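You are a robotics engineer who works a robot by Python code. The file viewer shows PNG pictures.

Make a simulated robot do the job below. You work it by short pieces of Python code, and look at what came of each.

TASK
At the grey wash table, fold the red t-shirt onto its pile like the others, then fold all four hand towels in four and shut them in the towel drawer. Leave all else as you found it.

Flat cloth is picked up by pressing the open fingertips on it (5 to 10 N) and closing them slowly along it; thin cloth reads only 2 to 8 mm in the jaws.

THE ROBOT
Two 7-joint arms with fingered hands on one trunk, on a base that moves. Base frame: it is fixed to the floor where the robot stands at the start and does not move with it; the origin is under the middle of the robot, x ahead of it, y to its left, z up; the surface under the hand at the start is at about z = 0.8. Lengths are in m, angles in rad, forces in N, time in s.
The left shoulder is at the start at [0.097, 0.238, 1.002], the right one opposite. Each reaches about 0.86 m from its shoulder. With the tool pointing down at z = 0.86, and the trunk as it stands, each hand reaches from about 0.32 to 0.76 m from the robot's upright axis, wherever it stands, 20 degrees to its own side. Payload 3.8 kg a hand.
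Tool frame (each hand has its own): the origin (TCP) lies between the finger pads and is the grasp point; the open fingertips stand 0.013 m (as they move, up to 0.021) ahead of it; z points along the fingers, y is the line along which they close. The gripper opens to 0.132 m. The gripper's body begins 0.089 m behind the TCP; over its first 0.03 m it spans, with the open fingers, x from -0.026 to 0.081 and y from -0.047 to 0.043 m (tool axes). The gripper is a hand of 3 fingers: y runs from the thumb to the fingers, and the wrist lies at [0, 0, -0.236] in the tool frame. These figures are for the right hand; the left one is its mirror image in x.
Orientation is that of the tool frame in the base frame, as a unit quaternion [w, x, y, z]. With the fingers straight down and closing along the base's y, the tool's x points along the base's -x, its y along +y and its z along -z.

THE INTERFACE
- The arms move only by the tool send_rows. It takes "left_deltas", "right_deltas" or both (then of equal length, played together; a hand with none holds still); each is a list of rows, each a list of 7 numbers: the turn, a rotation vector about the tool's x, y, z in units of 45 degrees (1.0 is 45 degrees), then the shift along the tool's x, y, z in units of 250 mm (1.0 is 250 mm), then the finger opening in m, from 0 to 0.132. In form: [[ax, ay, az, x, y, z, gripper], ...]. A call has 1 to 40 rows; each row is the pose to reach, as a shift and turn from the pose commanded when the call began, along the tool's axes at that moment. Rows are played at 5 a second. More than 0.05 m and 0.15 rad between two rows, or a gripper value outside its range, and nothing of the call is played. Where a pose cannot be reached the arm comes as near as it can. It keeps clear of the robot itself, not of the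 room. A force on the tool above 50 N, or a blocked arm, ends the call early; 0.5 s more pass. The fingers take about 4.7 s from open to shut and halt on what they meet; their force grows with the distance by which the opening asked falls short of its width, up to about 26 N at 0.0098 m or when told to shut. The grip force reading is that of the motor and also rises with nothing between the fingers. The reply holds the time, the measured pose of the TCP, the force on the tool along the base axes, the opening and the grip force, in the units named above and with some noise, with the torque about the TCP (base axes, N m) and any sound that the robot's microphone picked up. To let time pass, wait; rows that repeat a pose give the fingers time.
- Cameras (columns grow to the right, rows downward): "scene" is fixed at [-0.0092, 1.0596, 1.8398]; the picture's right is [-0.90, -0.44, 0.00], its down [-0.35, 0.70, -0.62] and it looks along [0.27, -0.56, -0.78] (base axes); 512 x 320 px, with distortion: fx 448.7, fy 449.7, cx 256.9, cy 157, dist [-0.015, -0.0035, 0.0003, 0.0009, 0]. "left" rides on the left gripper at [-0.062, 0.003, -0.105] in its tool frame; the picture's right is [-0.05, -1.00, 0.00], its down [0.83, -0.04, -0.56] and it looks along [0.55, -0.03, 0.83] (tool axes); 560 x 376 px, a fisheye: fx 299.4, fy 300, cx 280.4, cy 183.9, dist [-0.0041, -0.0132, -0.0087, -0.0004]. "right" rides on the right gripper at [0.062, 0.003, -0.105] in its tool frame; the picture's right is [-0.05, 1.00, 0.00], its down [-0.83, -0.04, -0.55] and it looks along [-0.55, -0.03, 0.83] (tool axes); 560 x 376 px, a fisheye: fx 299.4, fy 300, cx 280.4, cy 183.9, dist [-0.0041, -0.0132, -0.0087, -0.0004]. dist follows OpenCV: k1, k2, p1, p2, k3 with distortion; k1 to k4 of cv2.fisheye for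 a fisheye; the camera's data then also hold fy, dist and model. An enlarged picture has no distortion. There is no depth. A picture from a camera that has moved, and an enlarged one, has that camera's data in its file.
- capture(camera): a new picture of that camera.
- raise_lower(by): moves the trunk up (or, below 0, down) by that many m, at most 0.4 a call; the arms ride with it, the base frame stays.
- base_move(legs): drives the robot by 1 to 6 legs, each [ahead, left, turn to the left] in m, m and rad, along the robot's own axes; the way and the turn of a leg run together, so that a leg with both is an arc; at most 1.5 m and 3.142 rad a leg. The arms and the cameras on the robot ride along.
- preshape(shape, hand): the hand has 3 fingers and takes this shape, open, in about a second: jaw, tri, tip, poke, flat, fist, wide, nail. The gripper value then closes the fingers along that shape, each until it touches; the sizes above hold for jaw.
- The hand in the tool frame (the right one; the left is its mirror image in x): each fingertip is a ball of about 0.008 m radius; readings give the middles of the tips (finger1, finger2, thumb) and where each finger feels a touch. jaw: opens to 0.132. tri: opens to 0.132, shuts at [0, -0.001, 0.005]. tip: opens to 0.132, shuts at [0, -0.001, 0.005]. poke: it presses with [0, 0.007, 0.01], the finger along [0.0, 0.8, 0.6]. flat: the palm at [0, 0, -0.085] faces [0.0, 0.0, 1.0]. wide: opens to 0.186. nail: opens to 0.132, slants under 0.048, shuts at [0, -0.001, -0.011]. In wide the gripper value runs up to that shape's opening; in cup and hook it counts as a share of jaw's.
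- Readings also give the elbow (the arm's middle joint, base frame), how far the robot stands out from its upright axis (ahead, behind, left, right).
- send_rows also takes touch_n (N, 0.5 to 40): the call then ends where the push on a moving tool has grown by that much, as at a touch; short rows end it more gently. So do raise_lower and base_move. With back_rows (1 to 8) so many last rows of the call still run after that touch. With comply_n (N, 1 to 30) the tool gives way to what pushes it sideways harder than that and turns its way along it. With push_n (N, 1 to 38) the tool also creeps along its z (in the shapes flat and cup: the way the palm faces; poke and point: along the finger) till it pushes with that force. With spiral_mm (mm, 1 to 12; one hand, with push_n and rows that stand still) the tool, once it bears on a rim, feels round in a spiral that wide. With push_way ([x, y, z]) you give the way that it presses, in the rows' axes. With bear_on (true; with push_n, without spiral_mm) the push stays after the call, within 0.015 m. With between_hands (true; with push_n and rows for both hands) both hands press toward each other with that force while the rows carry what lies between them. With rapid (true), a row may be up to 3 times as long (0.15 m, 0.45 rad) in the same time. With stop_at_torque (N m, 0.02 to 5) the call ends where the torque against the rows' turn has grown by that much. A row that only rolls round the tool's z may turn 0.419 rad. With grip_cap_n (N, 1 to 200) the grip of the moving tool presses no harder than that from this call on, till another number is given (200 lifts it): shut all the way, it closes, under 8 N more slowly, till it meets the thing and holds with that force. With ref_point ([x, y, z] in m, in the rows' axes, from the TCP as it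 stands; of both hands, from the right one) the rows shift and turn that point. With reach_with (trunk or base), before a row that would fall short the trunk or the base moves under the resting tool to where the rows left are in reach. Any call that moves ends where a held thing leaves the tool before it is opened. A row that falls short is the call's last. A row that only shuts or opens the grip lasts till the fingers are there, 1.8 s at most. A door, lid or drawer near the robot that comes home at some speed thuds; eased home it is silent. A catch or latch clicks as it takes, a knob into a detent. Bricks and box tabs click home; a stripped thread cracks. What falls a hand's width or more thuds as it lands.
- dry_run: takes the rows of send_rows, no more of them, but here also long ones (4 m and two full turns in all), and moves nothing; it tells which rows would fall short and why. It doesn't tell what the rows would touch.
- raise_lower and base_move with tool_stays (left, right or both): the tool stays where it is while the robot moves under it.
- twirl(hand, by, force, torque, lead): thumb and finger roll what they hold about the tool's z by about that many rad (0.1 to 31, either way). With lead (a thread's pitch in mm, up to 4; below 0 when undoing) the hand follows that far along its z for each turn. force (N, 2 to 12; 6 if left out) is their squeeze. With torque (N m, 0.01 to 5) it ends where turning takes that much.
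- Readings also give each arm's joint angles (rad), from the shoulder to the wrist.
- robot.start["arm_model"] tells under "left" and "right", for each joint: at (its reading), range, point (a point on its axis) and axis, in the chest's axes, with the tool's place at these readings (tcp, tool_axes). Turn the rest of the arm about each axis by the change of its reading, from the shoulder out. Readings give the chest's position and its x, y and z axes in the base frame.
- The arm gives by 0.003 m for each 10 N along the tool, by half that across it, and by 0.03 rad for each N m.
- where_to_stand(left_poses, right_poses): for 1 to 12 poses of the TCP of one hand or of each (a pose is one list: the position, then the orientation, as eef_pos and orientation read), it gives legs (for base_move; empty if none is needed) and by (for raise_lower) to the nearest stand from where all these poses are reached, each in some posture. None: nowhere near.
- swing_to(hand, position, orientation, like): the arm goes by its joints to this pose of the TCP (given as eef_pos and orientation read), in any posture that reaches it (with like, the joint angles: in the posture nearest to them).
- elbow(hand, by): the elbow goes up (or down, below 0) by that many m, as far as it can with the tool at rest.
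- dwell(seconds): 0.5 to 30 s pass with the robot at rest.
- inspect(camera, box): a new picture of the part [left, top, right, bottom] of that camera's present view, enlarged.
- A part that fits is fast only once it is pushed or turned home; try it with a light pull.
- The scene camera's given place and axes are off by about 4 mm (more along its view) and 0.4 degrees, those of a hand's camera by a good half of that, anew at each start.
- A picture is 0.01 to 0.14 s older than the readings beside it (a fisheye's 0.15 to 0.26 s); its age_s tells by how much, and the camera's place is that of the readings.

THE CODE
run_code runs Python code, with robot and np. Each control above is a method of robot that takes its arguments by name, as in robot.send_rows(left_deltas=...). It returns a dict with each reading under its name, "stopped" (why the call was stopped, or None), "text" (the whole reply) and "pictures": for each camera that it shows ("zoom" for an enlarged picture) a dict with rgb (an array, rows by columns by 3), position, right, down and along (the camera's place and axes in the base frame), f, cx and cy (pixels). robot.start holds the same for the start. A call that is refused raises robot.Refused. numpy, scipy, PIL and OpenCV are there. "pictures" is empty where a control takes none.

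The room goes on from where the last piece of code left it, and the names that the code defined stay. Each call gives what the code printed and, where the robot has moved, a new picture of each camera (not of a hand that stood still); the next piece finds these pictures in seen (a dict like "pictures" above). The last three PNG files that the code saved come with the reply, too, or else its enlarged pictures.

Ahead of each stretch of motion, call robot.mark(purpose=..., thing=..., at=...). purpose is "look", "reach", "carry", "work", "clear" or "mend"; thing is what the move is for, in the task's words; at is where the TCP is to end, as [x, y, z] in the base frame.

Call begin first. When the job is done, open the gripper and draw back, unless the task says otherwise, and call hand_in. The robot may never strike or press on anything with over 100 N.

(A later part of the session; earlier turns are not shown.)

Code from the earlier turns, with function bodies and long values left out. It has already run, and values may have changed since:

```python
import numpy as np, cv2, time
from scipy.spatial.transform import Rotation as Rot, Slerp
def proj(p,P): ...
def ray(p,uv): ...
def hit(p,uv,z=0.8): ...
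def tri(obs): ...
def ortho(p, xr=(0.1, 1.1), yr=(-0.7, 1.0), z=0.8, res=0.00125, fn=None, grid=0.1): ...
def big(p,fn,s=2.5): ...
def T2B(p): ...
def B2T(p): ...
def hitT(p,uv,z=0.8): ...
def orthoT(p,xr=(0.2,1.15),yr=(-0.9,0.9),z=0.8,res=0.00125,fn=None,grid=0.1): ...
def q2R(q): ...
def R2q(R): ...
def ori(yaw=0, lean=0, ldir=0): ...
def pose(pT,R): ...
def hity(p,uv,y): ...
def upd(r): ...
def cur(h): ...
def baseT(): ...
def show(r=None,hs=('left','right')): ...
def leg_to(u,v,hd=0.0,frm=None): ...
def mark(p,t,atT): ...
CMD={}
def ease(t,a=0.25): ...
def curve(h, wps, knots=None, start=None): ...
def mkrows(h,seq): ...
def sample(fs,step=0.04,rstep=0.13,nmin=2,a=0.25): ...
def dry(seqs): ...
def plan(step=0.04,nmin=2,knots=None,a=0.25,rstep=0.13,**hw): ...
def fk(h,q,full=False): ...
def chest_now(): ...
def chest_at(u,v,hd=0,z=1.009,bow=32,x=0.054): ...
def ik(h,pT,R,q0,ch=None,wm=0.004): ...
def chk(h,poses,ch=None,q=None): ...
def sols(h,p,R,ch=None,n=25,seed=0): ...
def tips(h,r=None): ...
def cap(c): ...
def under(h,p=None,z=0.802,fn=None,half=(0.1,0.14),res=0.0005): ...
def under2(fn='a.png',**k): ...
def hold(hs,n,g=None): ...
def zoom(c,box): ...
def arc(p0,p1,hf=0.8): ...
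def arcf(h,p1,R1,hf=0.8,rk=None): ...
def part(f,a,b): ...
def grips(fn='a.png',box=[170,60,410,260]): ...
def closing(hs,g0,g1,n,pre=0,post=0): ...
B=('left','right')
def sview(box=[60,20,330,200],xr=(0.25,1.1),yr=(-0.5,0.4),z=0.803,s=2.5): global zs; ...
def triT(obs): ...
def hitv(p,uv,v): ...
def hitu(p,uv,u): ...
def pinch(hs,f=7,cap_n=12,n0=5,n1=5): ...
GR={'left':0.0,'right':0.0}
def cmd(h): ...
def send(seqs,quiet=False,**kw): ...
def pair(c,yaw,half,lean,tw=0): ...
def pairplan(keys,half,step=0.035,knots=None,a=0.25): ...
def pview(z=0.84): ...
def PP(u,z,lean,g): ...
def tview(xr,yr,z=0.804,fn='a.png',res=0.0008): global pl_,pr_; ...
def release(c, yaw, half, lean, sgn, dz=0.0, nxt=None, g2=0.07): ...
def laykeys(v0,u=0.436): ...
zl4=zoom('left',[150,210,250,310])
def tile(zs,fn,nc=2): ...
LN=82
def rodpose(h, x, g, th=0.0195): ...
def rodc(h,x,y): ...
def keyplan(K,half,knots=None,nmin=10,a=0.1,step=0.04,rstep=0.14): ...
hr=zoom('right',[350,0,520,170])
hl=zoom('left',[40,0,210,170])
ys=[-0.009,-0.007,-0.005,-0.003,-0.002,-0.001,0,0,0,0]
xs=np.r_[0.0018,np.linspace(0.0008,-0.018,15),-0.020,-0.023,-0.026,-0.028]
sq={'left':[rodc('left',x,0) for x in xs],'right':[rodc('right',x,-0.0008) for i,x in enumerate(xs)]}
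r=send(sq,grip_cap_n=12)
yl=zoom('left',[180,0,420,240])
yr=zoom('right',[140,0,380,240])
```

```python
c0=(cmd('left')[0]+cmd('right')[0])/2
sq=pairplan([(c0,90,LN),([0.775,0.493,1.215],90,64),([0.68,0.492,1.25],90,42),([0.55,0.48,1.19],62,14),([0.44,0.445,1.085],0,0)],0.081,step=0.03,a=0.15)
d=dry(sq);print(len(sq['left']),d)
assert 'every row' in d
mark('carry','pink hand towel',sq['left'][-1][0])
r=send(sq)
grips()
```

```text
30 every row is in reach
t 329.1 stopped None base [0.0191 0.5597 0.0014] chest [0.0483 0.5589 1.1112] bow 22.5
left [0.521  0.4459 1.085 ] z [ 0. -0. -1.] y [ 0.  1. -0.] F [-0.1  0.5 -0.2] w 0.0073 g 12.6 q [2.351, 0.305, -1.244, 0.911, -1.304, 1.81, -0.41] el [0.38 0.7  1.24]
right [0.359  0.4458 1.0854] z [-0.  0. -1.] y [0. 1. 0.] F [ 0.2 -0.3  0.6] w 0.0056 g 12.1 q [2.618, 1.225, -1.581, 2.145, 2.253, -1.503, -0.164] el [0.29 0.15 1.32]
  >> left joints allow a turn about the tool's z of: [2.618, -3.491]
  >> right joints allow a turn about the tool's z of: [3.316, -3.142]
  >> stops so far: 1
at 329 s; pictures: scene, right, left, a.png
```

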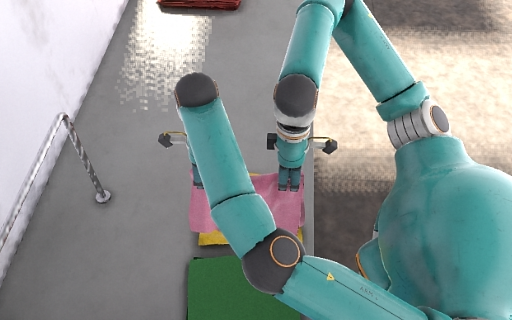

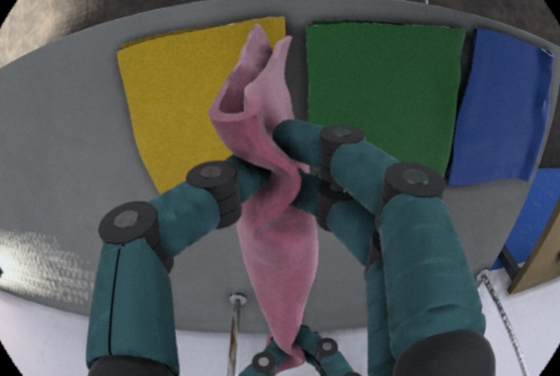

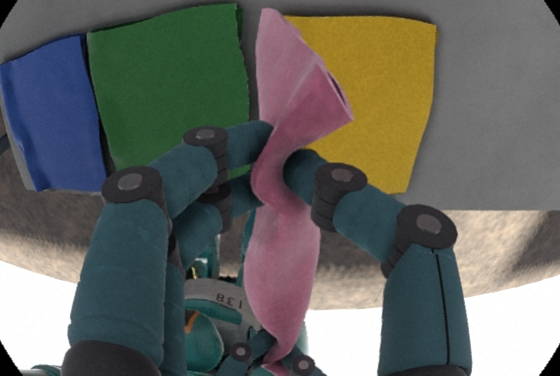

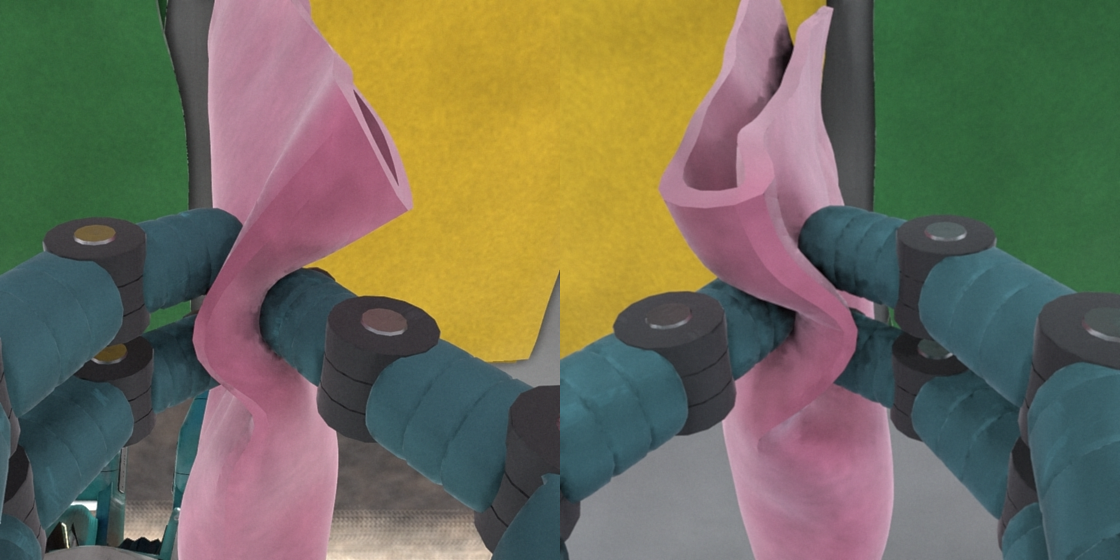

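```python
mark('carry','pink hand towel',[0.52,-0.07,1.085])
r=upd(robot.base_move(legs=[leg_to(0.018,0.043,0)]));CMD.clear();show()
zs=zoom('scene',[190,20,320,130]);big(zs,'s.png',2.4)
a=zoom('left',[230,0,370,130]);b=zoom('right',[200,10,340,140]);tile([a,b],'a.png')
```

```text
t 334.3 stopped None base [ 0.0129  0.0498 -0.0086] chest [0.0458 0.0469 1.1111] bow 22.5
left [ 0.5174 -0.0698  1.085 ] z [ 0. -0. -1.] y [ 0.01  1.   -0.  ] F [-0.3  0.3 -0.3] w 0.0073 g 11.9 q [2.351, 0.305, -1.243, 0.911, -1.304, 1.812, -0.408] el [0.38 0.18 1.24]
right [ 0.3556 -0.0687  1.0854] z [-0.  0. -1.] y [0.01 1.   0.  ] F [-0.5 -0.5  0.5] w 0.0056 g 12.1 q [2.618, 1.225, -1.58, 2.145, 2.253, -1.503, -0.166] el [ 0.28 -0.36  1.32]
  >> stops so far: 1
[(560, 560, 3), (560, 560, 3)]
at 335 s; pictures: scene, right, left, s.png, a.png
```

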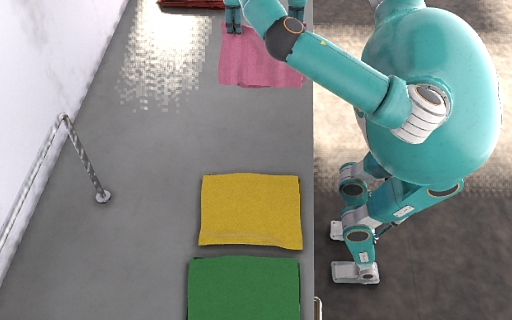

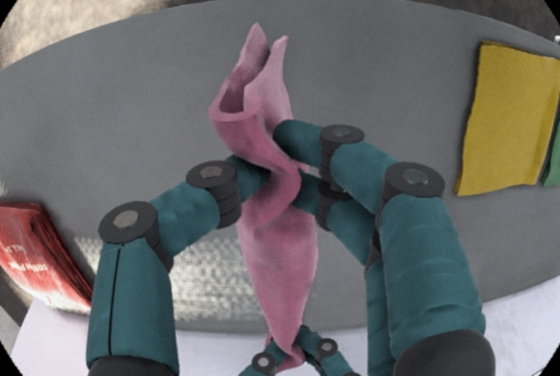

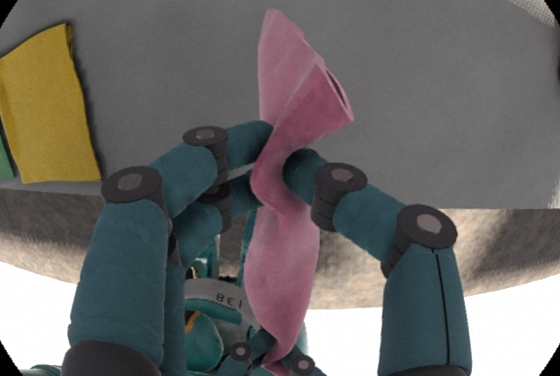

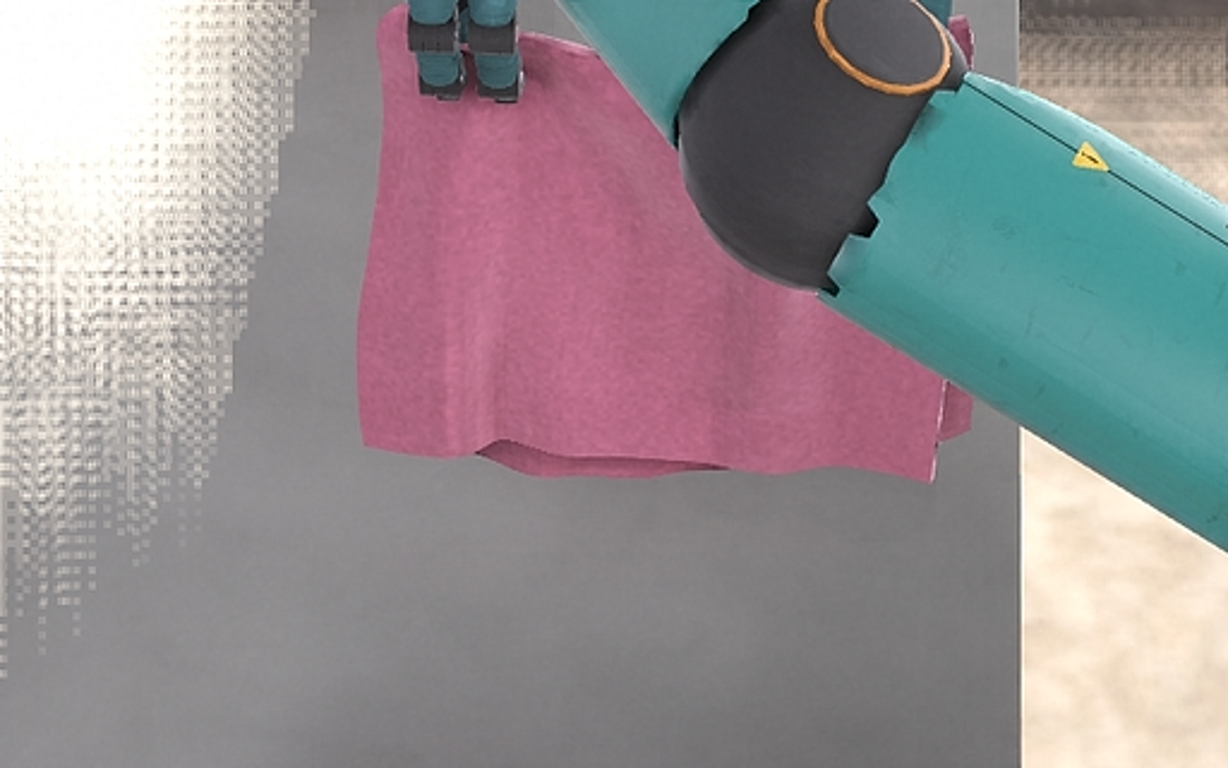

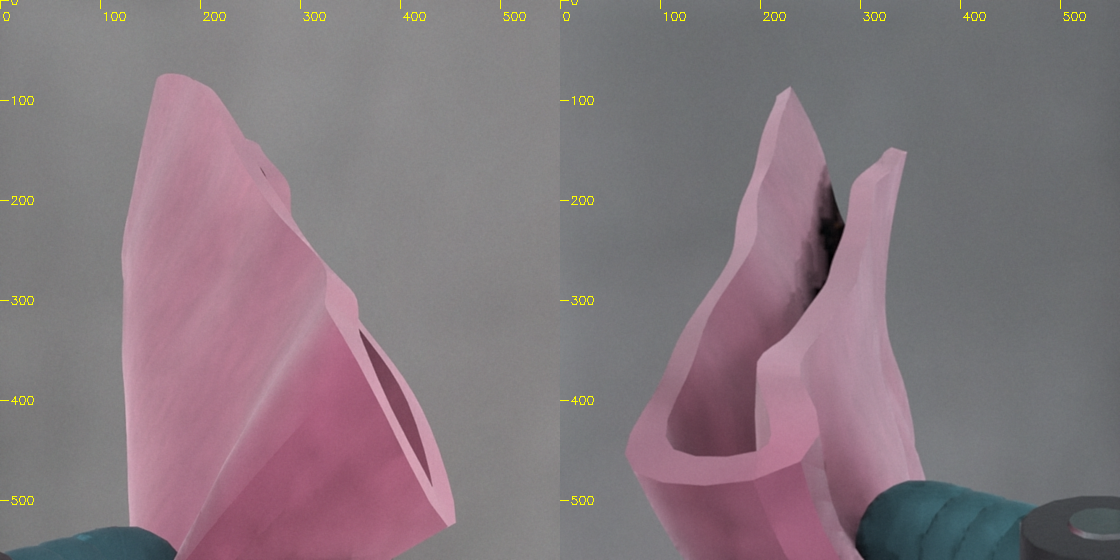

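```python
k=2.4
print('near front',triT([(zs,(934/k,481/k)),(b,(342,152))]),'near back',triT([(zs,(970/k,430/k)),(b,(228,90))]))
print('far front',triT([(zs,(364/k,444/k)),(a,(170,75))]))
for v_ in (-0.06,-0.07,-0.08,-0.09): print(v_,'mid front',hitv(zs,(600/k,457/k),v_),'mid back',hitv(zs,(600/k,476/k),v_))
```

```text
near front (array([ 0.3264, -0.0608,  0.8724]), array([0.0019, 0.0019])) near back (array([ 0.3103, -0.0899,  0.8776]), array([0.0026, 0.0026]))
far front (array([ 0.5828, -0.0601,  0.8781]), array([0.0026, 0.0026]))
-0.06 mid front [[ 0.4786 -0.06    0.8774]] mid back [[ 0.4787 -0.06    0.8659]]
-0.07 mid front [[ 0.4795 -0.07    0.8682]] mid back [[ 0.4796 -0.07    0.8566]]
-0.08 mid front [[ 0.4804 -0.08    0.859 ]] mid back [[ 0.4804 -0.08    0.8473]]
-0.09 mid front [[ 0.4812 -0.09    0.8498]] mid back [[ 0.4813 -0.09    0.838 ]]
at 335 s; pictures: none, as the robot has not moved
```

```python
u=0.434;dv=-0.519
keys=[([0.4365,0.449+dv,1.085],0,0),([u,0.466+dv,1.026],0,2),([u,0.485+dv,0.997],0,7),([u,0.54+dv,0.947],0,17),([u,0.68+dv,0.832],0,36)]
sq=pairplan(keys,0.086,step=0.03,a=0.18)
d=dry(sq);print(len(sq['left']),d)
assert 'every row' in d
mark('work','pink hand towel',sq['left'][-1][0])
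r=send(sq)
grips()
tview((0.25,0.70),(-0.12,0.30),z=0.808,fn='b.png')
```

```text
15 every row is in reach
t 339.4 stopped None base [ 0.0129  0.0499 -0.0086] chest [0.0462 0.0476 1.1103] bow 22.6
left [0.5205 0.1625 0.832 ] z [ 0.01 -0.59 -0.81] y [ 0.    0.81 -0.59] F [-0.4  0.1 -0.1] w 0.007 g 12.2 q [1.384, 1.183, -1.08, 1.773, -1.283, 0.983, -0.827] el [0.31 0.52 1.06]
right [0.348  0.1609 0.8317] z [-0.   -0.59 -0.81] y [ 0.    0.81 -0.59] F [-0.3 -0.2  0.7] w 0.0056 g 12.3 q [2.321, -0.187, -1.868, 1.098, 2.096, -1.679, 0.009] el [0.33 0.03 1.16]
  >> left joints allow a turn about the tool's z of: [2.094, -4.887]
  >> right joints allow a turn about the tool's z of: [3.316, -2.967]
  >> stops so far: 1
at 339 s; pictures: scene, right, left, a.png, b.png
```

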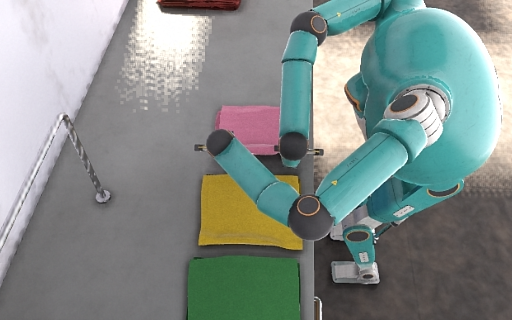

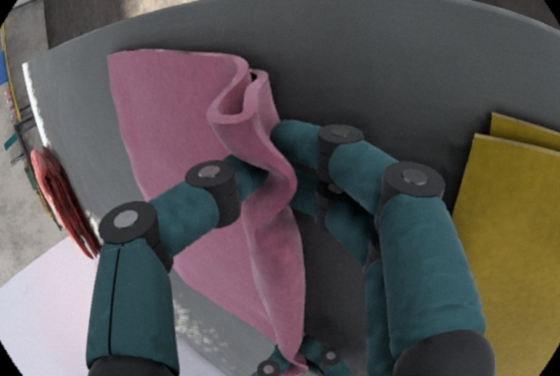

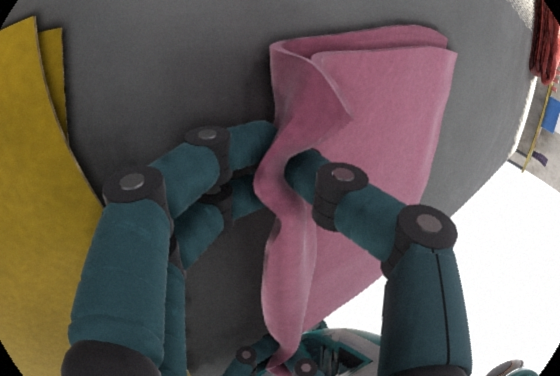

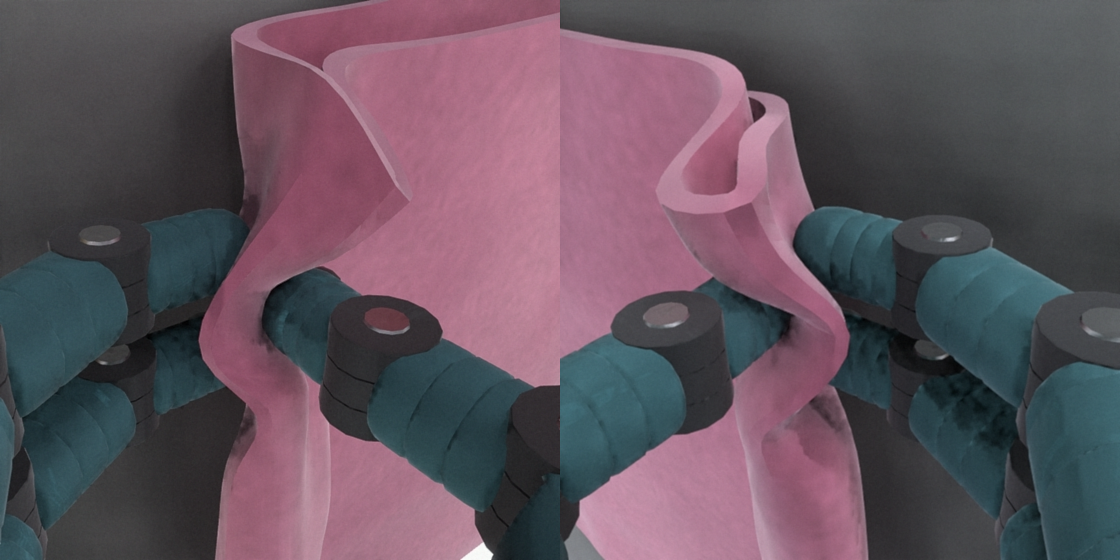

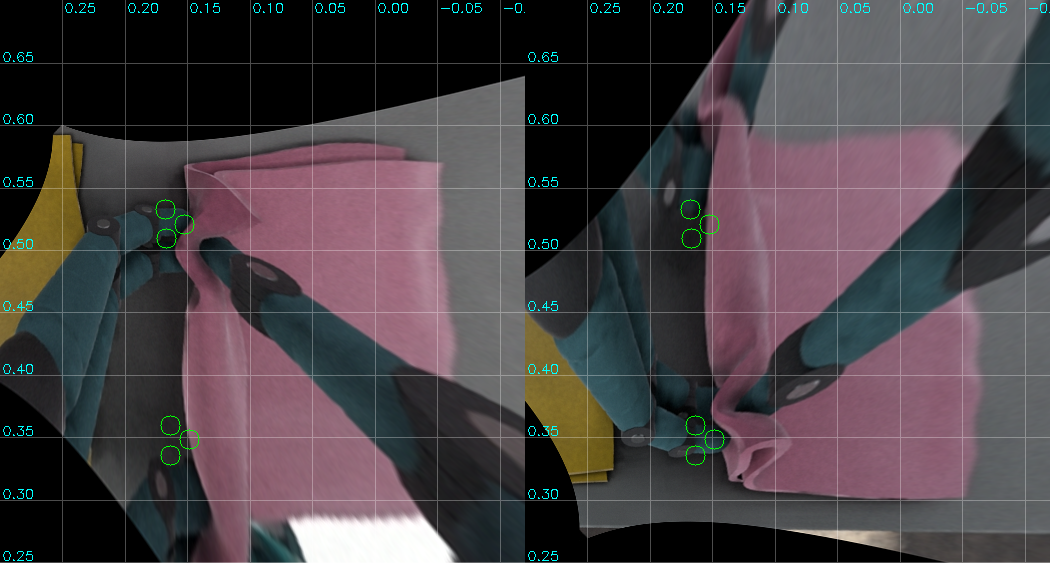

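```python
ch=chest_at(-0.19,0.35,0,1.11,22.7,0.029)
q0=[1.85,0.942,-1.229,1.686,-1.504,1.611,1.119]
for ln in (75,60):
    print('lean',ln)
    chk('left',[([0.2,0.63,0.92],ori(90,35,0)),([0.2,0.63,0.80],ori(90,55,0)),([0.2,0.63,0.73],ori(90,ln,0)),([0.262,0.63,0.714],ori(90,ln,0)),([0.15,0.63,0.714],ori(90,ln,0)),([0.07,0.63,0.714],ori(90,ln,0)),([-0.01,0.63,0.714],ori(90,ln,0)),([-0.06,0.63,0.714],ori(90,ln,0))],ch,q0)
for h,s in (('left',1),('right',-1)):
    q0=[1.85,0.942,-1.229,1.686,-1.504,1.611,1.119] if h=='left' else [2.145,0.859,-1.62,1.646,1.847,-1.353,-1.922]
    v=0.35+s*0.068
    chk(h,[([0.45,v,0.88],ori(90)),([0.455,v,0.815],ori(90)),([0.42,v,0.97],ori(90)),([0.2,v,0.95],ori(90,-5)),([0.07,v,0.81],ori(90,-18)),([0.12,v,0.745],ori(90,-15)),([0.185,v,0.685],ori(90,-10)),([0.225,v,0.69],ori(90,0))],ch,q0)
```

```text
lean 75
left [0.2  0.63 0.92] e0.0484 [ 0.59  1.47 -0.    2.48 -1.96  1.48  1.06] el [-0.04  0.9   1.07]
left [0.2  0.63 0.8 ] e0.0300 [-0.03 -0.1   0.25  2.48 -2.83  1.09 -0.28] el [-0.25  0.57  0.8 ]
left [0.2  0.63 0.73] e0.0001 [-0.27 -0.08  0.1   2.19 -2.39  0.3  -0.74] el [-0.32  0.57  0.83]
left [0.262 0.63  0.714] e0.0001 [-0.05 -0.14  0.2   2.04 -2.43  0.37 -0.77] el [-0.25  0.56  0.8 ]
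left [0.15  0.63  0.714] e0.0000 [-0.43  0.05 -0.01  2.17 -2.13  0.1  -0.93] el [-0.36  0.6   0.86]
left [0.07  0.63  0.714] e0.0000 [-0.62  0.39 -0.25  2.19 -2.06 -0.33 -0.87] el [-0.4   0.7   0.93]
left [-0.01   0.63   0.714] e0.0000 [-0.69  0.7  -0.52  2.14 -2.05 -0.77 -0.82] el [-0.39  0.77  0.99]
left [-0.06   0.63   0.714] e0.0000 [-0.64  0.87 -0.77  2.09 -2.02 -1.07 -0.84] el [-0.36  0.81  1.  ]
lean 60
left [0.2  0.63 0.92] e0.0484 [ 0.59  1.47 -0.    2.48 -1.96  1.48  1.06] el [-0.04  0.9   1.07]
left [0.2  0.63 0.8 ] e0.0300 [-0.03 -0.1   0.25  2.48 -2.83  1.09 -0.28] el [-0.25  0.57  0.8 ]
left [0.2  0.63 0.73] e0.0002 [-0.17 -0.19  0.2   2.35 -2.78  0.78 -0.45] el [-0.29  0.54  0.82]
left [0.262 0.63  0.714] e0.0003 [ 0.05 -0.21  0.28  2.19 -2.83  0.82 -0.47] el [-0.22  0.53  0.79]
left [0.15  0.63  0.714] e0.0002 [-0.37 -0.18  0.14  2.36 -2.65  0.64 -0.55] el [-0.34  0.54  0.85]
left [0.07  0.63  0.714] e0.0002 [-0.67 -0.1   0.05  2.39 -2.4   0.42 -0.72] el [-0.41  0.55  0.92]
left [-0.01   0.63   0.714] e0.0001 [-0.92  0.22 -0.14  2.36 -2.11 -0.   -0.89] el [-0.46  0.63  1.01]
left [-0.06   0.63   0.714] e0.0001 [-0.92  0.67 -0.43  2.3  -1.86 -0.54 -1.02] el [-0.43  0.75  1.05]
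left [0.45  0.418 0.88 ] e0.0001 [ 1.96  0.54 -1.42  0.86 -1.46  1.51  0.73] el [0.21 0.59 1.13]
left [0.455 0.418 0.815] e0.0000 [ 1.89  0.47 -1.49  0.76 -1.45  1.4   0.68] el [0.21 0.58 1.1 ]
left [0.42  0.418 0.97 ] e0.0000 [ 2.17  0.67 -1.57  1.05 -1.24  1.54  0.82] el [0.2  0.62 1.21]
left [0.2   0.418 0.95 ] e0.0000 [ 2.23  0.98 -1.56  2.02 -1.18  1.38  1.45] el [0.16 0.71 1.24]
left [0.07  0.418 0.81 ] e0.0001 [ 1.93  0.85 -1.67  2.26 -1.4   1.16  1.72] el [0.19 0.69 1.14]
left [0.12  0.418 0.745] e0.0000 [ 1.79  0.8  -1.71  2.07 -1.55  1.16  1.6 ] el [0.19 0.69 1.09]
left [0.185 0.418 0.685] e0.0000 [ 1.69  0.73 -1.7   1.82 -1.66  1.13  1.45] el [0.19 0.68 1.06]
left [0.225 0.418 0.69 ] e0.0000 [ 1.69  0.75 -1.69  1.84 -1.85  1.14  1.54] el [0.19 0.68 1.06]
right [0.45  0.282 0.88 ] e0.0001 [ 2.02  0.55 -1.57  0.86  1.82 -1.44 -2.42] el [0.21 0.11 1.15]
right [0.455 0.282 0.815] e0.0001 [ 1.91  0.48 -1.54  0.76  1.74 -1.38 -2.46] el [0.21 0.12 1.1 ]
right [0.42  0.282 0.97 ] e0.0000 [ 2.16  0.67 -1.54  1.05  1.88 -1.56 -2.32] el [0.2  0.08 1.2 ]
right [0.2   0.282 0.95 ] e0.0000 [ 2.2   0.98 -1.52  2.02  1.95 -1.4  -1.68] el [ 0.16 -0.01  1.23]
right [0.07  0.282 0.81 ] e0.0001 [ 1.89  0.86 -1.64  2.26  1.73 -1.19 -1.42] el [0.19 0.   1.13]
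right [0.12  0.282 0.745] e0.0000 [ 1.77  0.81 -1.68  2.07  1.58 -1.18 -1.54] el [0.19 0.01 1.09]
right [0.185 0.282 0.685] e0.0000 [ 1.67  0.74 -1.68  1.82  1.47 -1.15 -1.69] el [0.19 0.02 1.05]
right [0.225 0.282 0.69 ] e0.0000 [ 1.67  0.75 -1.66  1.84  1.28 -1.16 -1.61] el [0.19 0.01 1.05]
at 339 s; pictures: none, as the robot has not moved
```

```python
b=baseT();print(b)
for bv in (0.35,0.30):
  off=np.array([b[0]+0.19,b[1]-bv,0])
  for ln in (70,80):
    W=[([0.52,0.23,0.89],ori(0,0,0),0.04),(np.array([0.29,0.63,0.90])+off,ori(90,10,0),0.04),(np.array([0.205,0.63,0.81])+off,ori(90,20,0),0.04),(np.array([0.195,0.63,0.73])+off,ori(90,45,0),0.04),(np.array([0.21,0.63,0.725])+off,ori(90,ln,0),0.04),(np.array([0.262,0.63,0.714])+off,ori(90,ln,0),0.04),(np.array([0.12,0.63,0.714])+off,ori(90,ln,0),0.04),(np.array([-0.01,0.63,0.714])+off,ori(90,ln,0),0.04),(np.array([-0.05,0.63,0.72])+off,ori(90,ln,0),0.04),(np.array([-0.04,0.63,0.82])+off,ori(90,ln,0),0.04),(np.array([0.2,0.56,0.86])+off,ori(90,20,0),0.04),(np.array([0.44,bv+0.068,0.88])+off,ori(90,0,0),0.04)]
    sq=plan(left=W)
    print(bv,ln,len(sq['left']),dry(sq))
```

```text
[ 0.0129  0.0499 -0.0086]
0.35 70 91 left hand would fall short: row 16, 17, 18, 19, 20, 21, 22, 23, 24, 25, 26, 27, 28, 29, 30, 31, 32 (row 16: the arm would meet the other arm; short by 0.026 m and 0.035 rad; another posture of the arm reaches the last pose; with reach_with the robot looks for a place from which the rows are in reach)
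0.35 80 95 left hand would fall short: row 16, 17, 18, 19, 20, 21, 22, 23, 24, 25, 26, 27, 28, 29, 30, 31, 32, 33 (row 16: the arm would meet the other arm; short by 0.052 m and 0.07 rad; another posture of the arm reaches the last pose; with reach_with the robot looks for a place from which the rows are in reach)
0.3 70 92 left hand would fall short: row 28, 29, 30, 31, 32, 33, 34, 35, 36, 37, 38, 39, 40 (row 28: joint 1, 4 at its end (1 is at the shoulder); short by 0.038 m and 0.192 rad; another posture of the arm reaches the last pose; with reach_with the robot looks for a place from which the rows are in reach)
0.3 80 96 left hand would fall short: row 28, 29, 30, 31, 32, 33, 34, 35, 36, 37, 38, 39, 40 (row 28: joint 1, 4 at its end (1 is at the shoulder); short by 0.034 m and 0.192 rad; another posture of the arm reaches the last pose; with reach_with the robot looks for a place from which the rows are in reach)
at 339 s; pictures: scene
```

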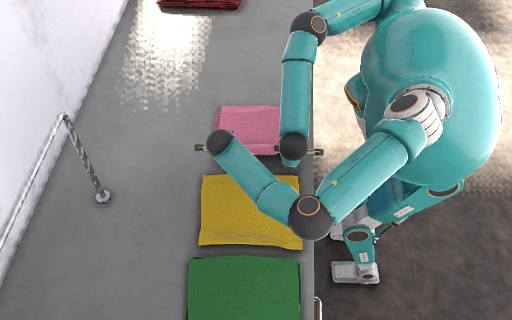

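```python
def test(bv,hv,ln,ret,bu=-0.19):
    off=np.array([b[0]-bu,b[1]-bv,0])
    P=[([0.29,hv,0.90],10),([0.205,hv,0.81],20),([0.195,hv,0.73],45),([0.21,hv,0.725],ln),([0.262,hv,0.714],ln),([0.17,hv,0.714],ln),([0.08,hv,0.714],ln),([-0.01,hv,0.714],ln),([-0.05,hv,0.72],ln)]+ret
    W=[(np.array([0.52,0.23,0.89]),ori(0,0,0),0.04),(np.array([0.52,0.28,0.90]),ori(45,0,0),0.04)]+[(np.array(p)+off,ori(90,l,0),0.04) for p,l in P]
    rp=(np.array([0.44,bv-0.068,0.90])+off,ori(90,0,0),0.04)
    WR=[(np.array([0.35,0.2,0.89]),ori(0,0,0),0.04),(np.array([0.5,0.05,0.90]),ori(45,0,0),0.04)]+[rp]*len(P)
    def dens(W):
        o=[W[0]]
        for a_,b_ in zip(W[:-1],W[1:]):
            o.append(((a_[0]+b_[0])/2,Rot.from_rotvec(0.5*(b_[1]*a_[1].inv()).as_rotvec())*a_[1],0.04));o.append(b_)
        return o
    sq={'left':dens(W),'right':dens(WR)}
    print(bv,hv,ln,len(sq['left']),dry(sq))
for bv,hv in ((0.35,0.63),(0.33,0.66),(0.30,0.66)):
  for ln in (65,80):
    test(bv,hv,ln,[([-0.04,hv+0.04,0.84],90),([0.1,hv+0.04,0.86],88),([0.25,hv-0.02,0.87],70),([0.38,bv+0.17,0.88],35),([0.44,bv+0.068,0.88],0)])
```

```text
0.35 0.63 65 31 left hand would fall short: row 9, 10, 11, 12, 13, 14, 15, 16, 17, 18, 19, 20, 21, 22, 23, 24, 25, 26, 27, 28, 29 (row 9: joint 4, 5 at its end (1 is at the shoulder); short by 0.025 m and 0.157 rad; another posture of the arm reaches the last pose; with reach_with the robot looks for a place from which the rows are in reach)
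0.35 0.63 80 31 left hand would fall short: row 9, 10, 11, 12, 13, 14, 15, 16, 17, 18, 19, 20, 21, 22, 23, 24, 25, 26, 27, 28 (row 9: joint 4, 5 at its end (1 is at the shoulder); short by 0.025 m and 0.157 rad; another posture of the arm reaches the last pose; with reach_with the robot looks for a place from which the rows are in reach)
0.33 0.66 65 31 left hand would fall short: row 26, 27, 28, 29, 30, 31 (row 26: joint 4, 5 at its end (1 is at the shoulder); short by 0.02 m and 0.052 rad; another posture of the arm reaches the last pose; with reach_with the robot looks for a place from which the rows are in reach)
0.33 0.66 80 31 left hand would fall short: row 26, 27, 28, 29, 30, 31 (row 26: joint 4, 5 at its end (1 is at the shoulder); short by 0.02 m and 0.052 rad; another posture of the arm reaches the last pose; with reach_with the robot looks for a place from which the rows are in reach)
0.3 0.66 65 31 left hand would fall short: row 27, 28, 29, 30, 31 (row 27: joint 4, 5 at its end (1 is at the shoulder); short by 0.05 m and 0.105 rad; another posture of the arm reaches the last pose; with reach_with the robot looks for a place from which the rows are in reach)
0.3 0.66 80 31 left hand would fall short: row 27, 28, 29, 30, 31 (row 27: joint 4, 5 at its end (1 is at the shoulder); short by 0.05 m and 0.105 rad; another posture of the arm reaches the last pose; with reach_with the robot looks for a place from which the rows are in reach)
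at 339 s; pictures: scene
```

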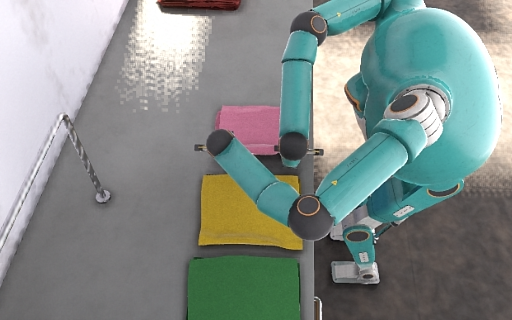

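```python
ve=0.161
K=[([u,ve+0.004,0.833],0,28,0.03),([u,ve+0.03,0.831],0,10,0.032),([u,ve+0.056,0.833],0,2,0.035),([u+0.005,ve+0.064,0.88],2,2,0.04),([0.47,0.16,0.93],40,8,0.04),([0.49,0.05,0.92],90,15,0.04)]
W={h:[pair(k[0],k[1],hf,k[2])[i][:2]+(k[3],) for k,hf in zip(K,[0.086]*4+[0.1,0.125])] for i,h in enumerate(B)}
sq=plan(knots=[0.19,0.32,0.42,0.53,0.75,1],nmin=26,a=0.1,step=0.04,rstep=0.14,**W)
d=dry(sq);print(len(sq['left']),d)
assert 'every row' in d
mark('clear','pink hand towel',sq['left'][-1][0])
r=send(sq)
tview((0.25,0.70),(-0.12,0.30),z=0.808,fn='b.png')
```

```text
28 every row is in reach
t 345.6 stopped None base [ 0.0129  0.0499 -0.0066] chest [0.0453 0.048  1.112 ] bow 22.4
left [0.4901 0.176  0.9202] z [ 0.26 -0.   -0.97] y [-0.97 -0.   -0.26] F [-0.5  0.7  0.1] w 0.0386 g 0.1 q [1.848, 1.119, -1.265, 2.126, -1.721, 1.494, 1.443] el [0.36 0.47 1.16]
right [ 0.4899 -0.0751  0.9204] z [ 0.25 -0.01 -0.97] y [-0.97  0.   -0.25] F [-0.2 -0.   0.6] w 0.039 g 0.1 q [2.244, 1.103, -1.749, 2.107, 1.546, -1.194, -1.669] el [ 0.35 -0.35  1.24]
  >> left joints allow a turn about the tool's z of: [4.363, -1.571]
  >> right joints allow a turn about the tool's z of: [4.538, -1.222]
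  >> stops so far: 1
at 346 s; pictures: scene, right, left, b.png
```

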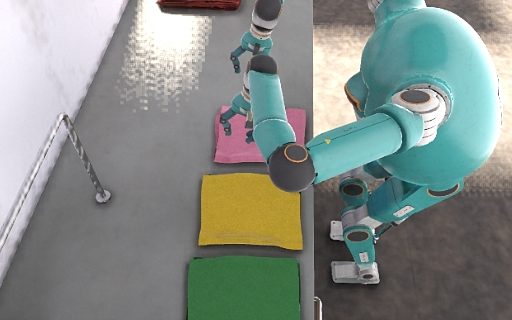

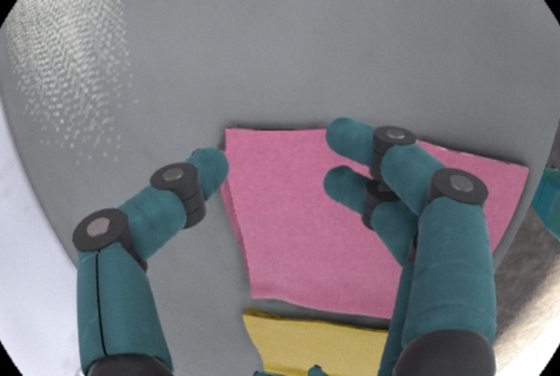

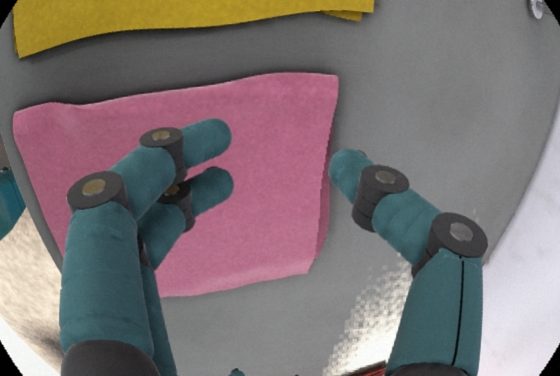

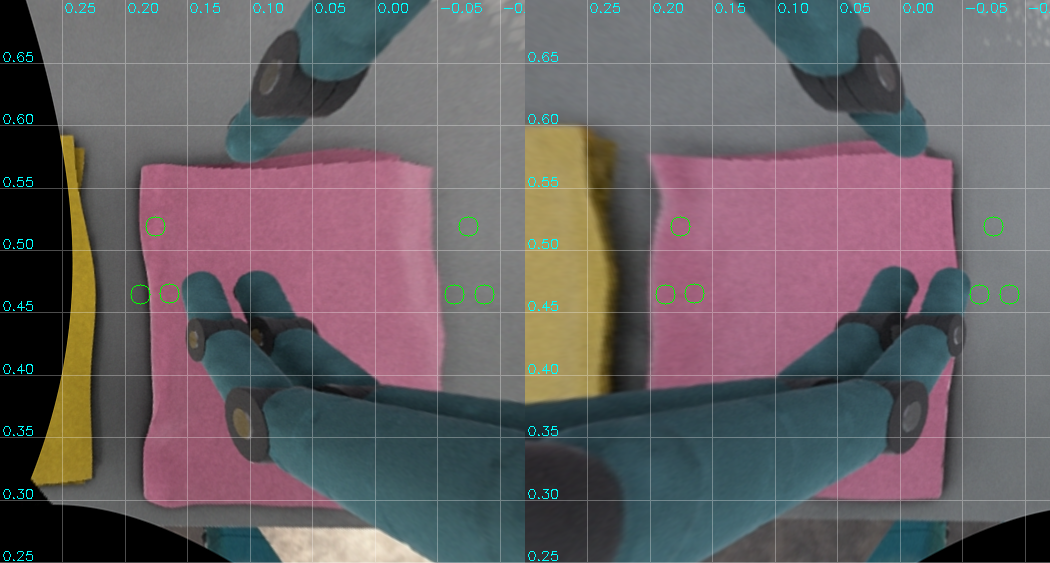

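```python
b=baseT();off=np.array([b[0]+0.19,b[1]-0.755,0])
sq=plan(right=[(np.array(p)+off,ori(90,l,0),0.036) for p,l in (([0.225,0.63,0.85],22),([0.20,0.63,0.77],42),([0.215,0.63,0.731],68),([0.262,0.63,0.714],68),([0.18,0.63,0.714],68))])
d=dry(sq);print(d)
mark('reach','towel drawer',[0.287,0.63,0.92])
r=upd(robot.base_move(legs=[leg_to(-0.19,0.755,0)]));CMD.clear();show()
```

```text
every row is in reach
t 352.2 stopped None base [-0.188   0.749  -0.0106] chest [-0.1549  0.7486  1.1118] bow 22.4
left [0.2908 0.8735 0.9198] z [ 0.26 -0.   -0.97] y [-0.97  0.01 -0.26] F [-0.2  0.4  0.3] w 0.0386 g 0.1 q [1.848, 1.119, -1.265, 2.124, -1.719, 1.494, 1.442] el [0.16 1.16 1.16]
right [0.2887 0.6229 0.9203] z [ 0.26 -0.01 -0.97] y [-0.97  0.01 -0.26] F [-0.4 -0.9  0.4] w 0.039 g 0.0 q [2.244, 1.101, -1.749, 2.107, 1.545, -1.194, -1.667] el [0.14 0.35 1.24]
  >> stops so far: 1
at 352 s; pictures: scene, right, left
```

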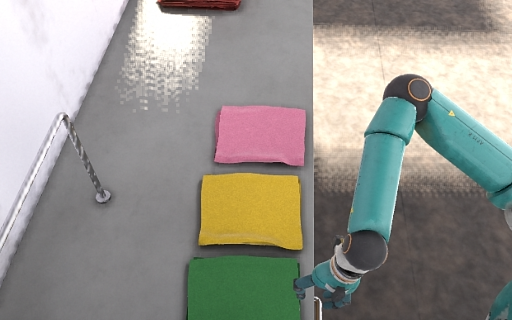

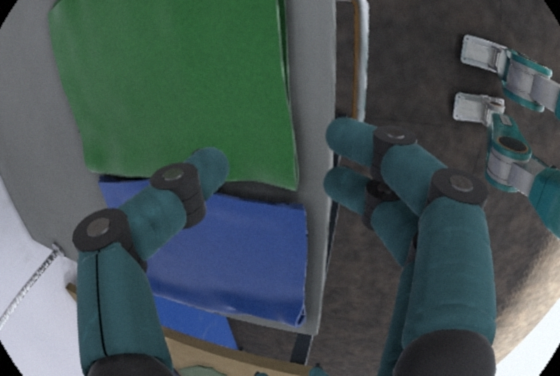

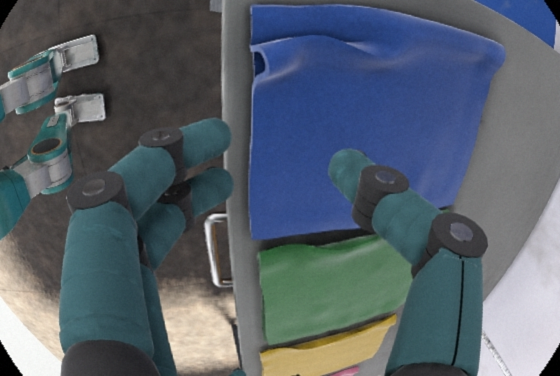

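```python
hl0=zoom('left',[180,195,270,305]);hr0=zoom('right',[310,0,410,130])
sq=plan(right=[(np.array(p),ori(90,l,0),0.038) for p,l in (([0.228,0.628,0.86],22),([0.197,0.63,0.78],43),([0.205,0.63,0.737],68))],step=0.035,a=0.2)
d=dry(sq);print(len(sq['right']),d)
assert 'every row' in d
mark('reach','towel drawer',sq['right'][-1][0])
r=send(sq)
hr1=zoom('right',[160,0,400,300]);tile([hl0,hr0,hr1],'a.png',3)
```

```text
12 every row is in reach
t 356.8 stopped None base [-0.1881  0.7491 -0.0106] chest [-0.1554  0.7487  1.1119] bow 22.4
right [0.205  0.6297 0.7373] z [ 0.93  0.   -0.37] y [-0.37  0.   -0.93] F [-0.9 -0.8  1.3] w 0.0378 g 0.0 q [0.461, 0.668, -1.147, 2.238, -0.864, -1.408, -1.723] el [-0.08  0.34  0.83]
  >> right joints allow a turn about the tool's z of: [3.665, -2.094]
  >> stops so far: 1
[(560, 560, 3), (560, 560, 3), (560, 560, 3)]
at 357 s; pictures: scene, right, a.png
```

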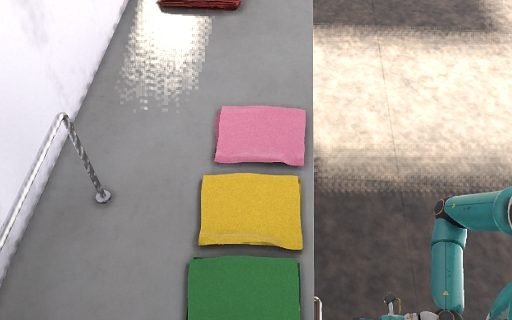

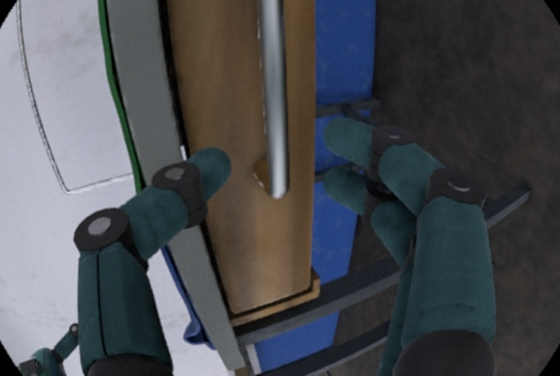

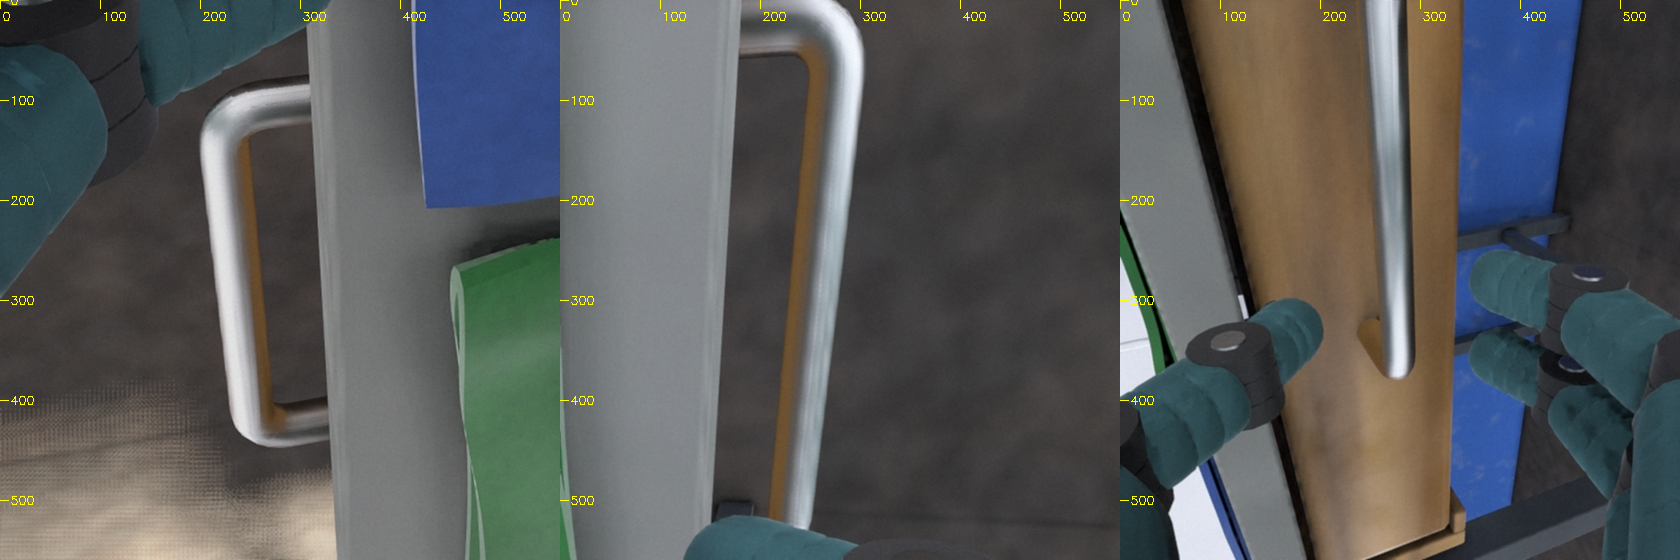

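```python
for z_ in (0.71,0.714,0.718):
    print(z_,'top',hitT(hr0,(278,80),z_)[0].round(4),hitT(hr0,(234,480),z_)[0].round(4),'L',hitT(hl0,(224,150),z_)[0].round(4),hitT(hl0,(251,400),z_)[0].round(4),'posts',hitT(hl0,(290,104),z_)[0].round(3),hitT(hl0,(310,424),z_)[0].round(3))
for u_ in (0.256,0.26,0.264):
    print(u_,'front',hitu(hr1,(265,10),u_)[0].round(4),hitu(hr1,(278,340),u_)[0].round(4),'edges',hitu(hr1,(245,10),u_)[0].round(4),hitu(hr1,(286,10),u_)[0].round(4))
for u_ in (0.295,0.30,0.305): print('panel: post root',hitu(hr1,(250,332),u_)[0].round(4),'top',hitu(hr1,(83,100),u_)[0].round(4),'bottom',hitu(hr1,(341,100),u_)[0].round(4),'corner',hitu(hr1,(327,527),u_)[0].round(4))
print('table slab bottom',hitu(hr1,(66,100),0.28),'top',hitu(hr1,(0,200),0.28))
```

```text
0.71 top [0.2589 0.5599 0.71  ] [0.2608 0.6667 0.71  ] L [0.2571 0.6604 0.71  ] [0.256 0.548 0.71 ] posts [0.277 0.674 0.71 ] [0.275 0.53  0.71 ]
0.714 top [0.2589 0.56   0.714 ] [0.2608 0.6654 0.714 ] L [0.2571 0.664  0.714 ] [0.2561 0.553  0.714 ] posts [0.277 0.678 0.714] [0.275 0.535 0.714]
0.718 top [0.2589 0.56   0.718 ] [0.2608 0.664  0.718 ] L [0.2572 0.6675 0.718 ] [0.2561 0.558  0.718 ] posts [0.277 0.681 0.718] [0.274 0.54  0.718]
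0.256 front [0.256  0.5598 0.7187] [0.256  0.6652 0.7213] edges [0.256  0.5596 0.7245] [0.256  0.56   0.7125]
0.26 front [0.26   0.5596 0.7172] [0.26   0.6678 0.7199] edges [0.26   0.5594 0.7231] [0.26   0.5598 0.7109]
0.264 front [0.264  0.5594 0.7157] [0.264  0.6704 0.7185] edges [0.264  0.5592 0.7218] [0.264  0.5596 0.7092]
panel: post root [0.295  0.6823 0.7214] top [0.295  0.5797 0.77  ] bottom [0.295  0.5877 0.674 ] corner [0.295  0.8557 0.6797]
panel: post root [0.3    0.6854 0.7199] top [0.3    0.58   0.7699] bottom [0.3    0.5882 0.6713] corner [0.3    0.8634 0.6772]
panel: post root [0.305  0.6884 0.7185] top [0.305  0.5803 0.7698] bottom [0.305  0.5888 0.6687] corner [0.305  0.8711 0.6747]
table slab bottom [[0.28   0.5783 0.7752]] top [[0.28   0.6038 0.8023]]
at 357 s; pictures: none, as the robot has not moved
```

```python
Rh=ori(90,68,0)
sq=plan(right=[(np.array([0.235,0.613,0.7272]),Rh,0.036),(np.array([0.2605,0.61,0.7168]),Rh,0.034)],step=0.016,nmin=6,a=0.2)
print(len(sq['right']),dry(sq))
mark('reach','towel drawer',sq['right'][-1][0])
r=send(sq)
r=send(hold(['right'],2,0.0),grip_cap_n=20)
print(r['right_fingertips'])
tile([zoom('right',[160,0,400,300])],'a.png',1)
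```

```text
6 every row is in reach
t 358.4 stopped None base [-0.1881  0.7491 -0.0106] chest [-0.1554  0.7487  1.1119] bow 22.4
right [0.2606 0.6096 0.7169] z [ 0.93  0.   -0.37] y [-0.37  0.   -0.93] F [-0.8 -1.2  0.8] w 0.0342 g 0.0 q [0.534, 0.714, -1.065, 2.108, -0.752, -1.279, -1.653] el [-0.06  0.33  0.84]
  >> right joints allow a turn about the tool's z of: [3.316, -2.618]
  >> stops so far: 1
t 360.5 stopped stopped in row 2 (right hand): the held thing left the tool; the commanded pose is now the measured one base [-0.1881  0.7491 -0.0106] chest [-0.1555  0.7487  1.1122] bow 22.4
right [0.2605 0.6096 0.7172] z [ 0.93  0.   -0.37] y [-0.37  0.   -0.93] F [-0.7 -1.1  0.8] w 0.0006 g 7.5 q [0.534, 0.714, -1.065, 2.11, -0.754, -1.279, -1.651] el [-0.06  0.33  0.84]
  >> left_mean force: [-0.47, 0.05, 0.17]
  >> right_mean force: [0.38, -0.86, 0.57]
  >> right joints allow a turn about the tool's z of: [3.316, -2.618]
  >> stops so far: 1
  >> stopped in row 2 (right hand): the held thing left the tool; the commanded pose is now the measured one
[[0.0119, 0.0082, 0.0034], [-0.0118, 0.007, 0.0034], [0.0004, -0.0062, 0.0031]]
[(560, 560, 3)]
at 361 s; pictures: scene, right, a.png
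```

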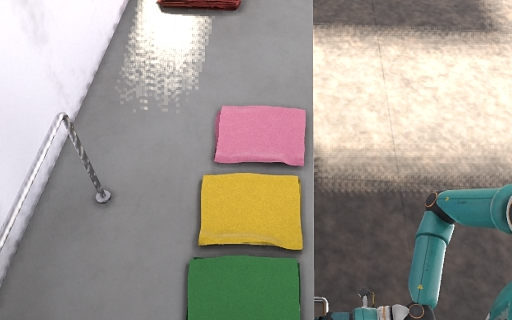

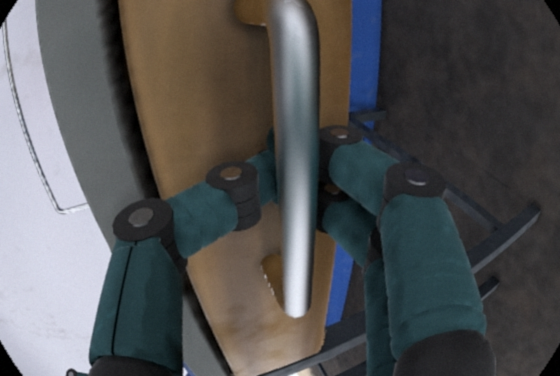

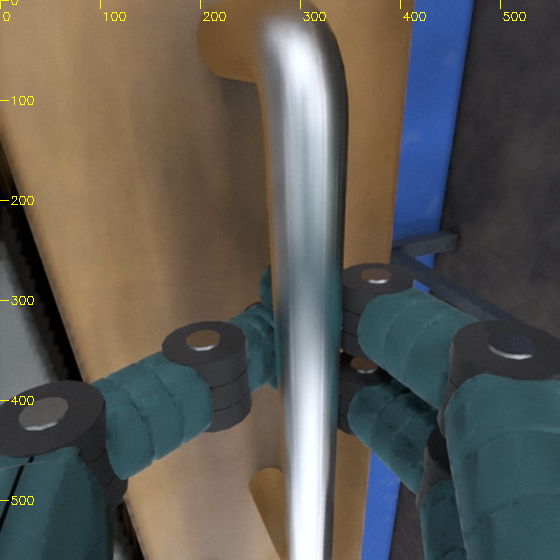

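```python
CMD.clear();GR['right']=0.0
p0,R_,g=cur('right')
for d_ in (0.09,0.12,0.15):
    sq=plan(right=[(p0-[d_,0,0],Rh,0.0)],step=0.02,a=0.3);print(d_,dry(sq))
```

```text
0.09 every row is in reach
0.12 every row is in reach
0.15 every row is in reach
at 361 s; pictures: scene
```

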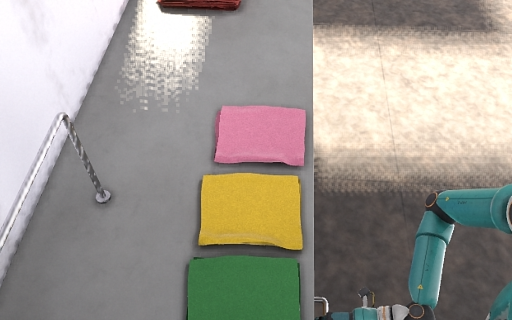

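```python
sq=plan(right=[(p0-[0.13,0,0],Rh,0.0)],step=0.018,a=0.35)
print(len(sq['right']))
mark('work','towel drawer',sq['right'][-1][0])
r=send(sq)
print(r['right_fingertips'])
```

```text
12
t 363.4 stopped None base [-0.1881  0.7491 -0.0106] chest [-0.1549  0.7487  1.1119] bow 22.4
right [0.1312 0.6094 0.7161] z [ 0.93  0.   -0.37] y [-0.37  0.   -0.93] F [2.  0.8 1.5] w 0.0 g 20.5 q [0.283, 0.726, -1.246, 2.26, -1.093, -1.398, -1.618] el [-0.14  0.32  0.84]
  >> right joints allow a turn about the tool's z of: [5.411, -1.745]
  >> stops so far: 1
[[0.0122, 0.0051, 0.0034], [-0.0122, 0.0033, 0.0037], [-0.0001, -0.0007, 0.0011]]
at 363 s; pictures: scene, right
```

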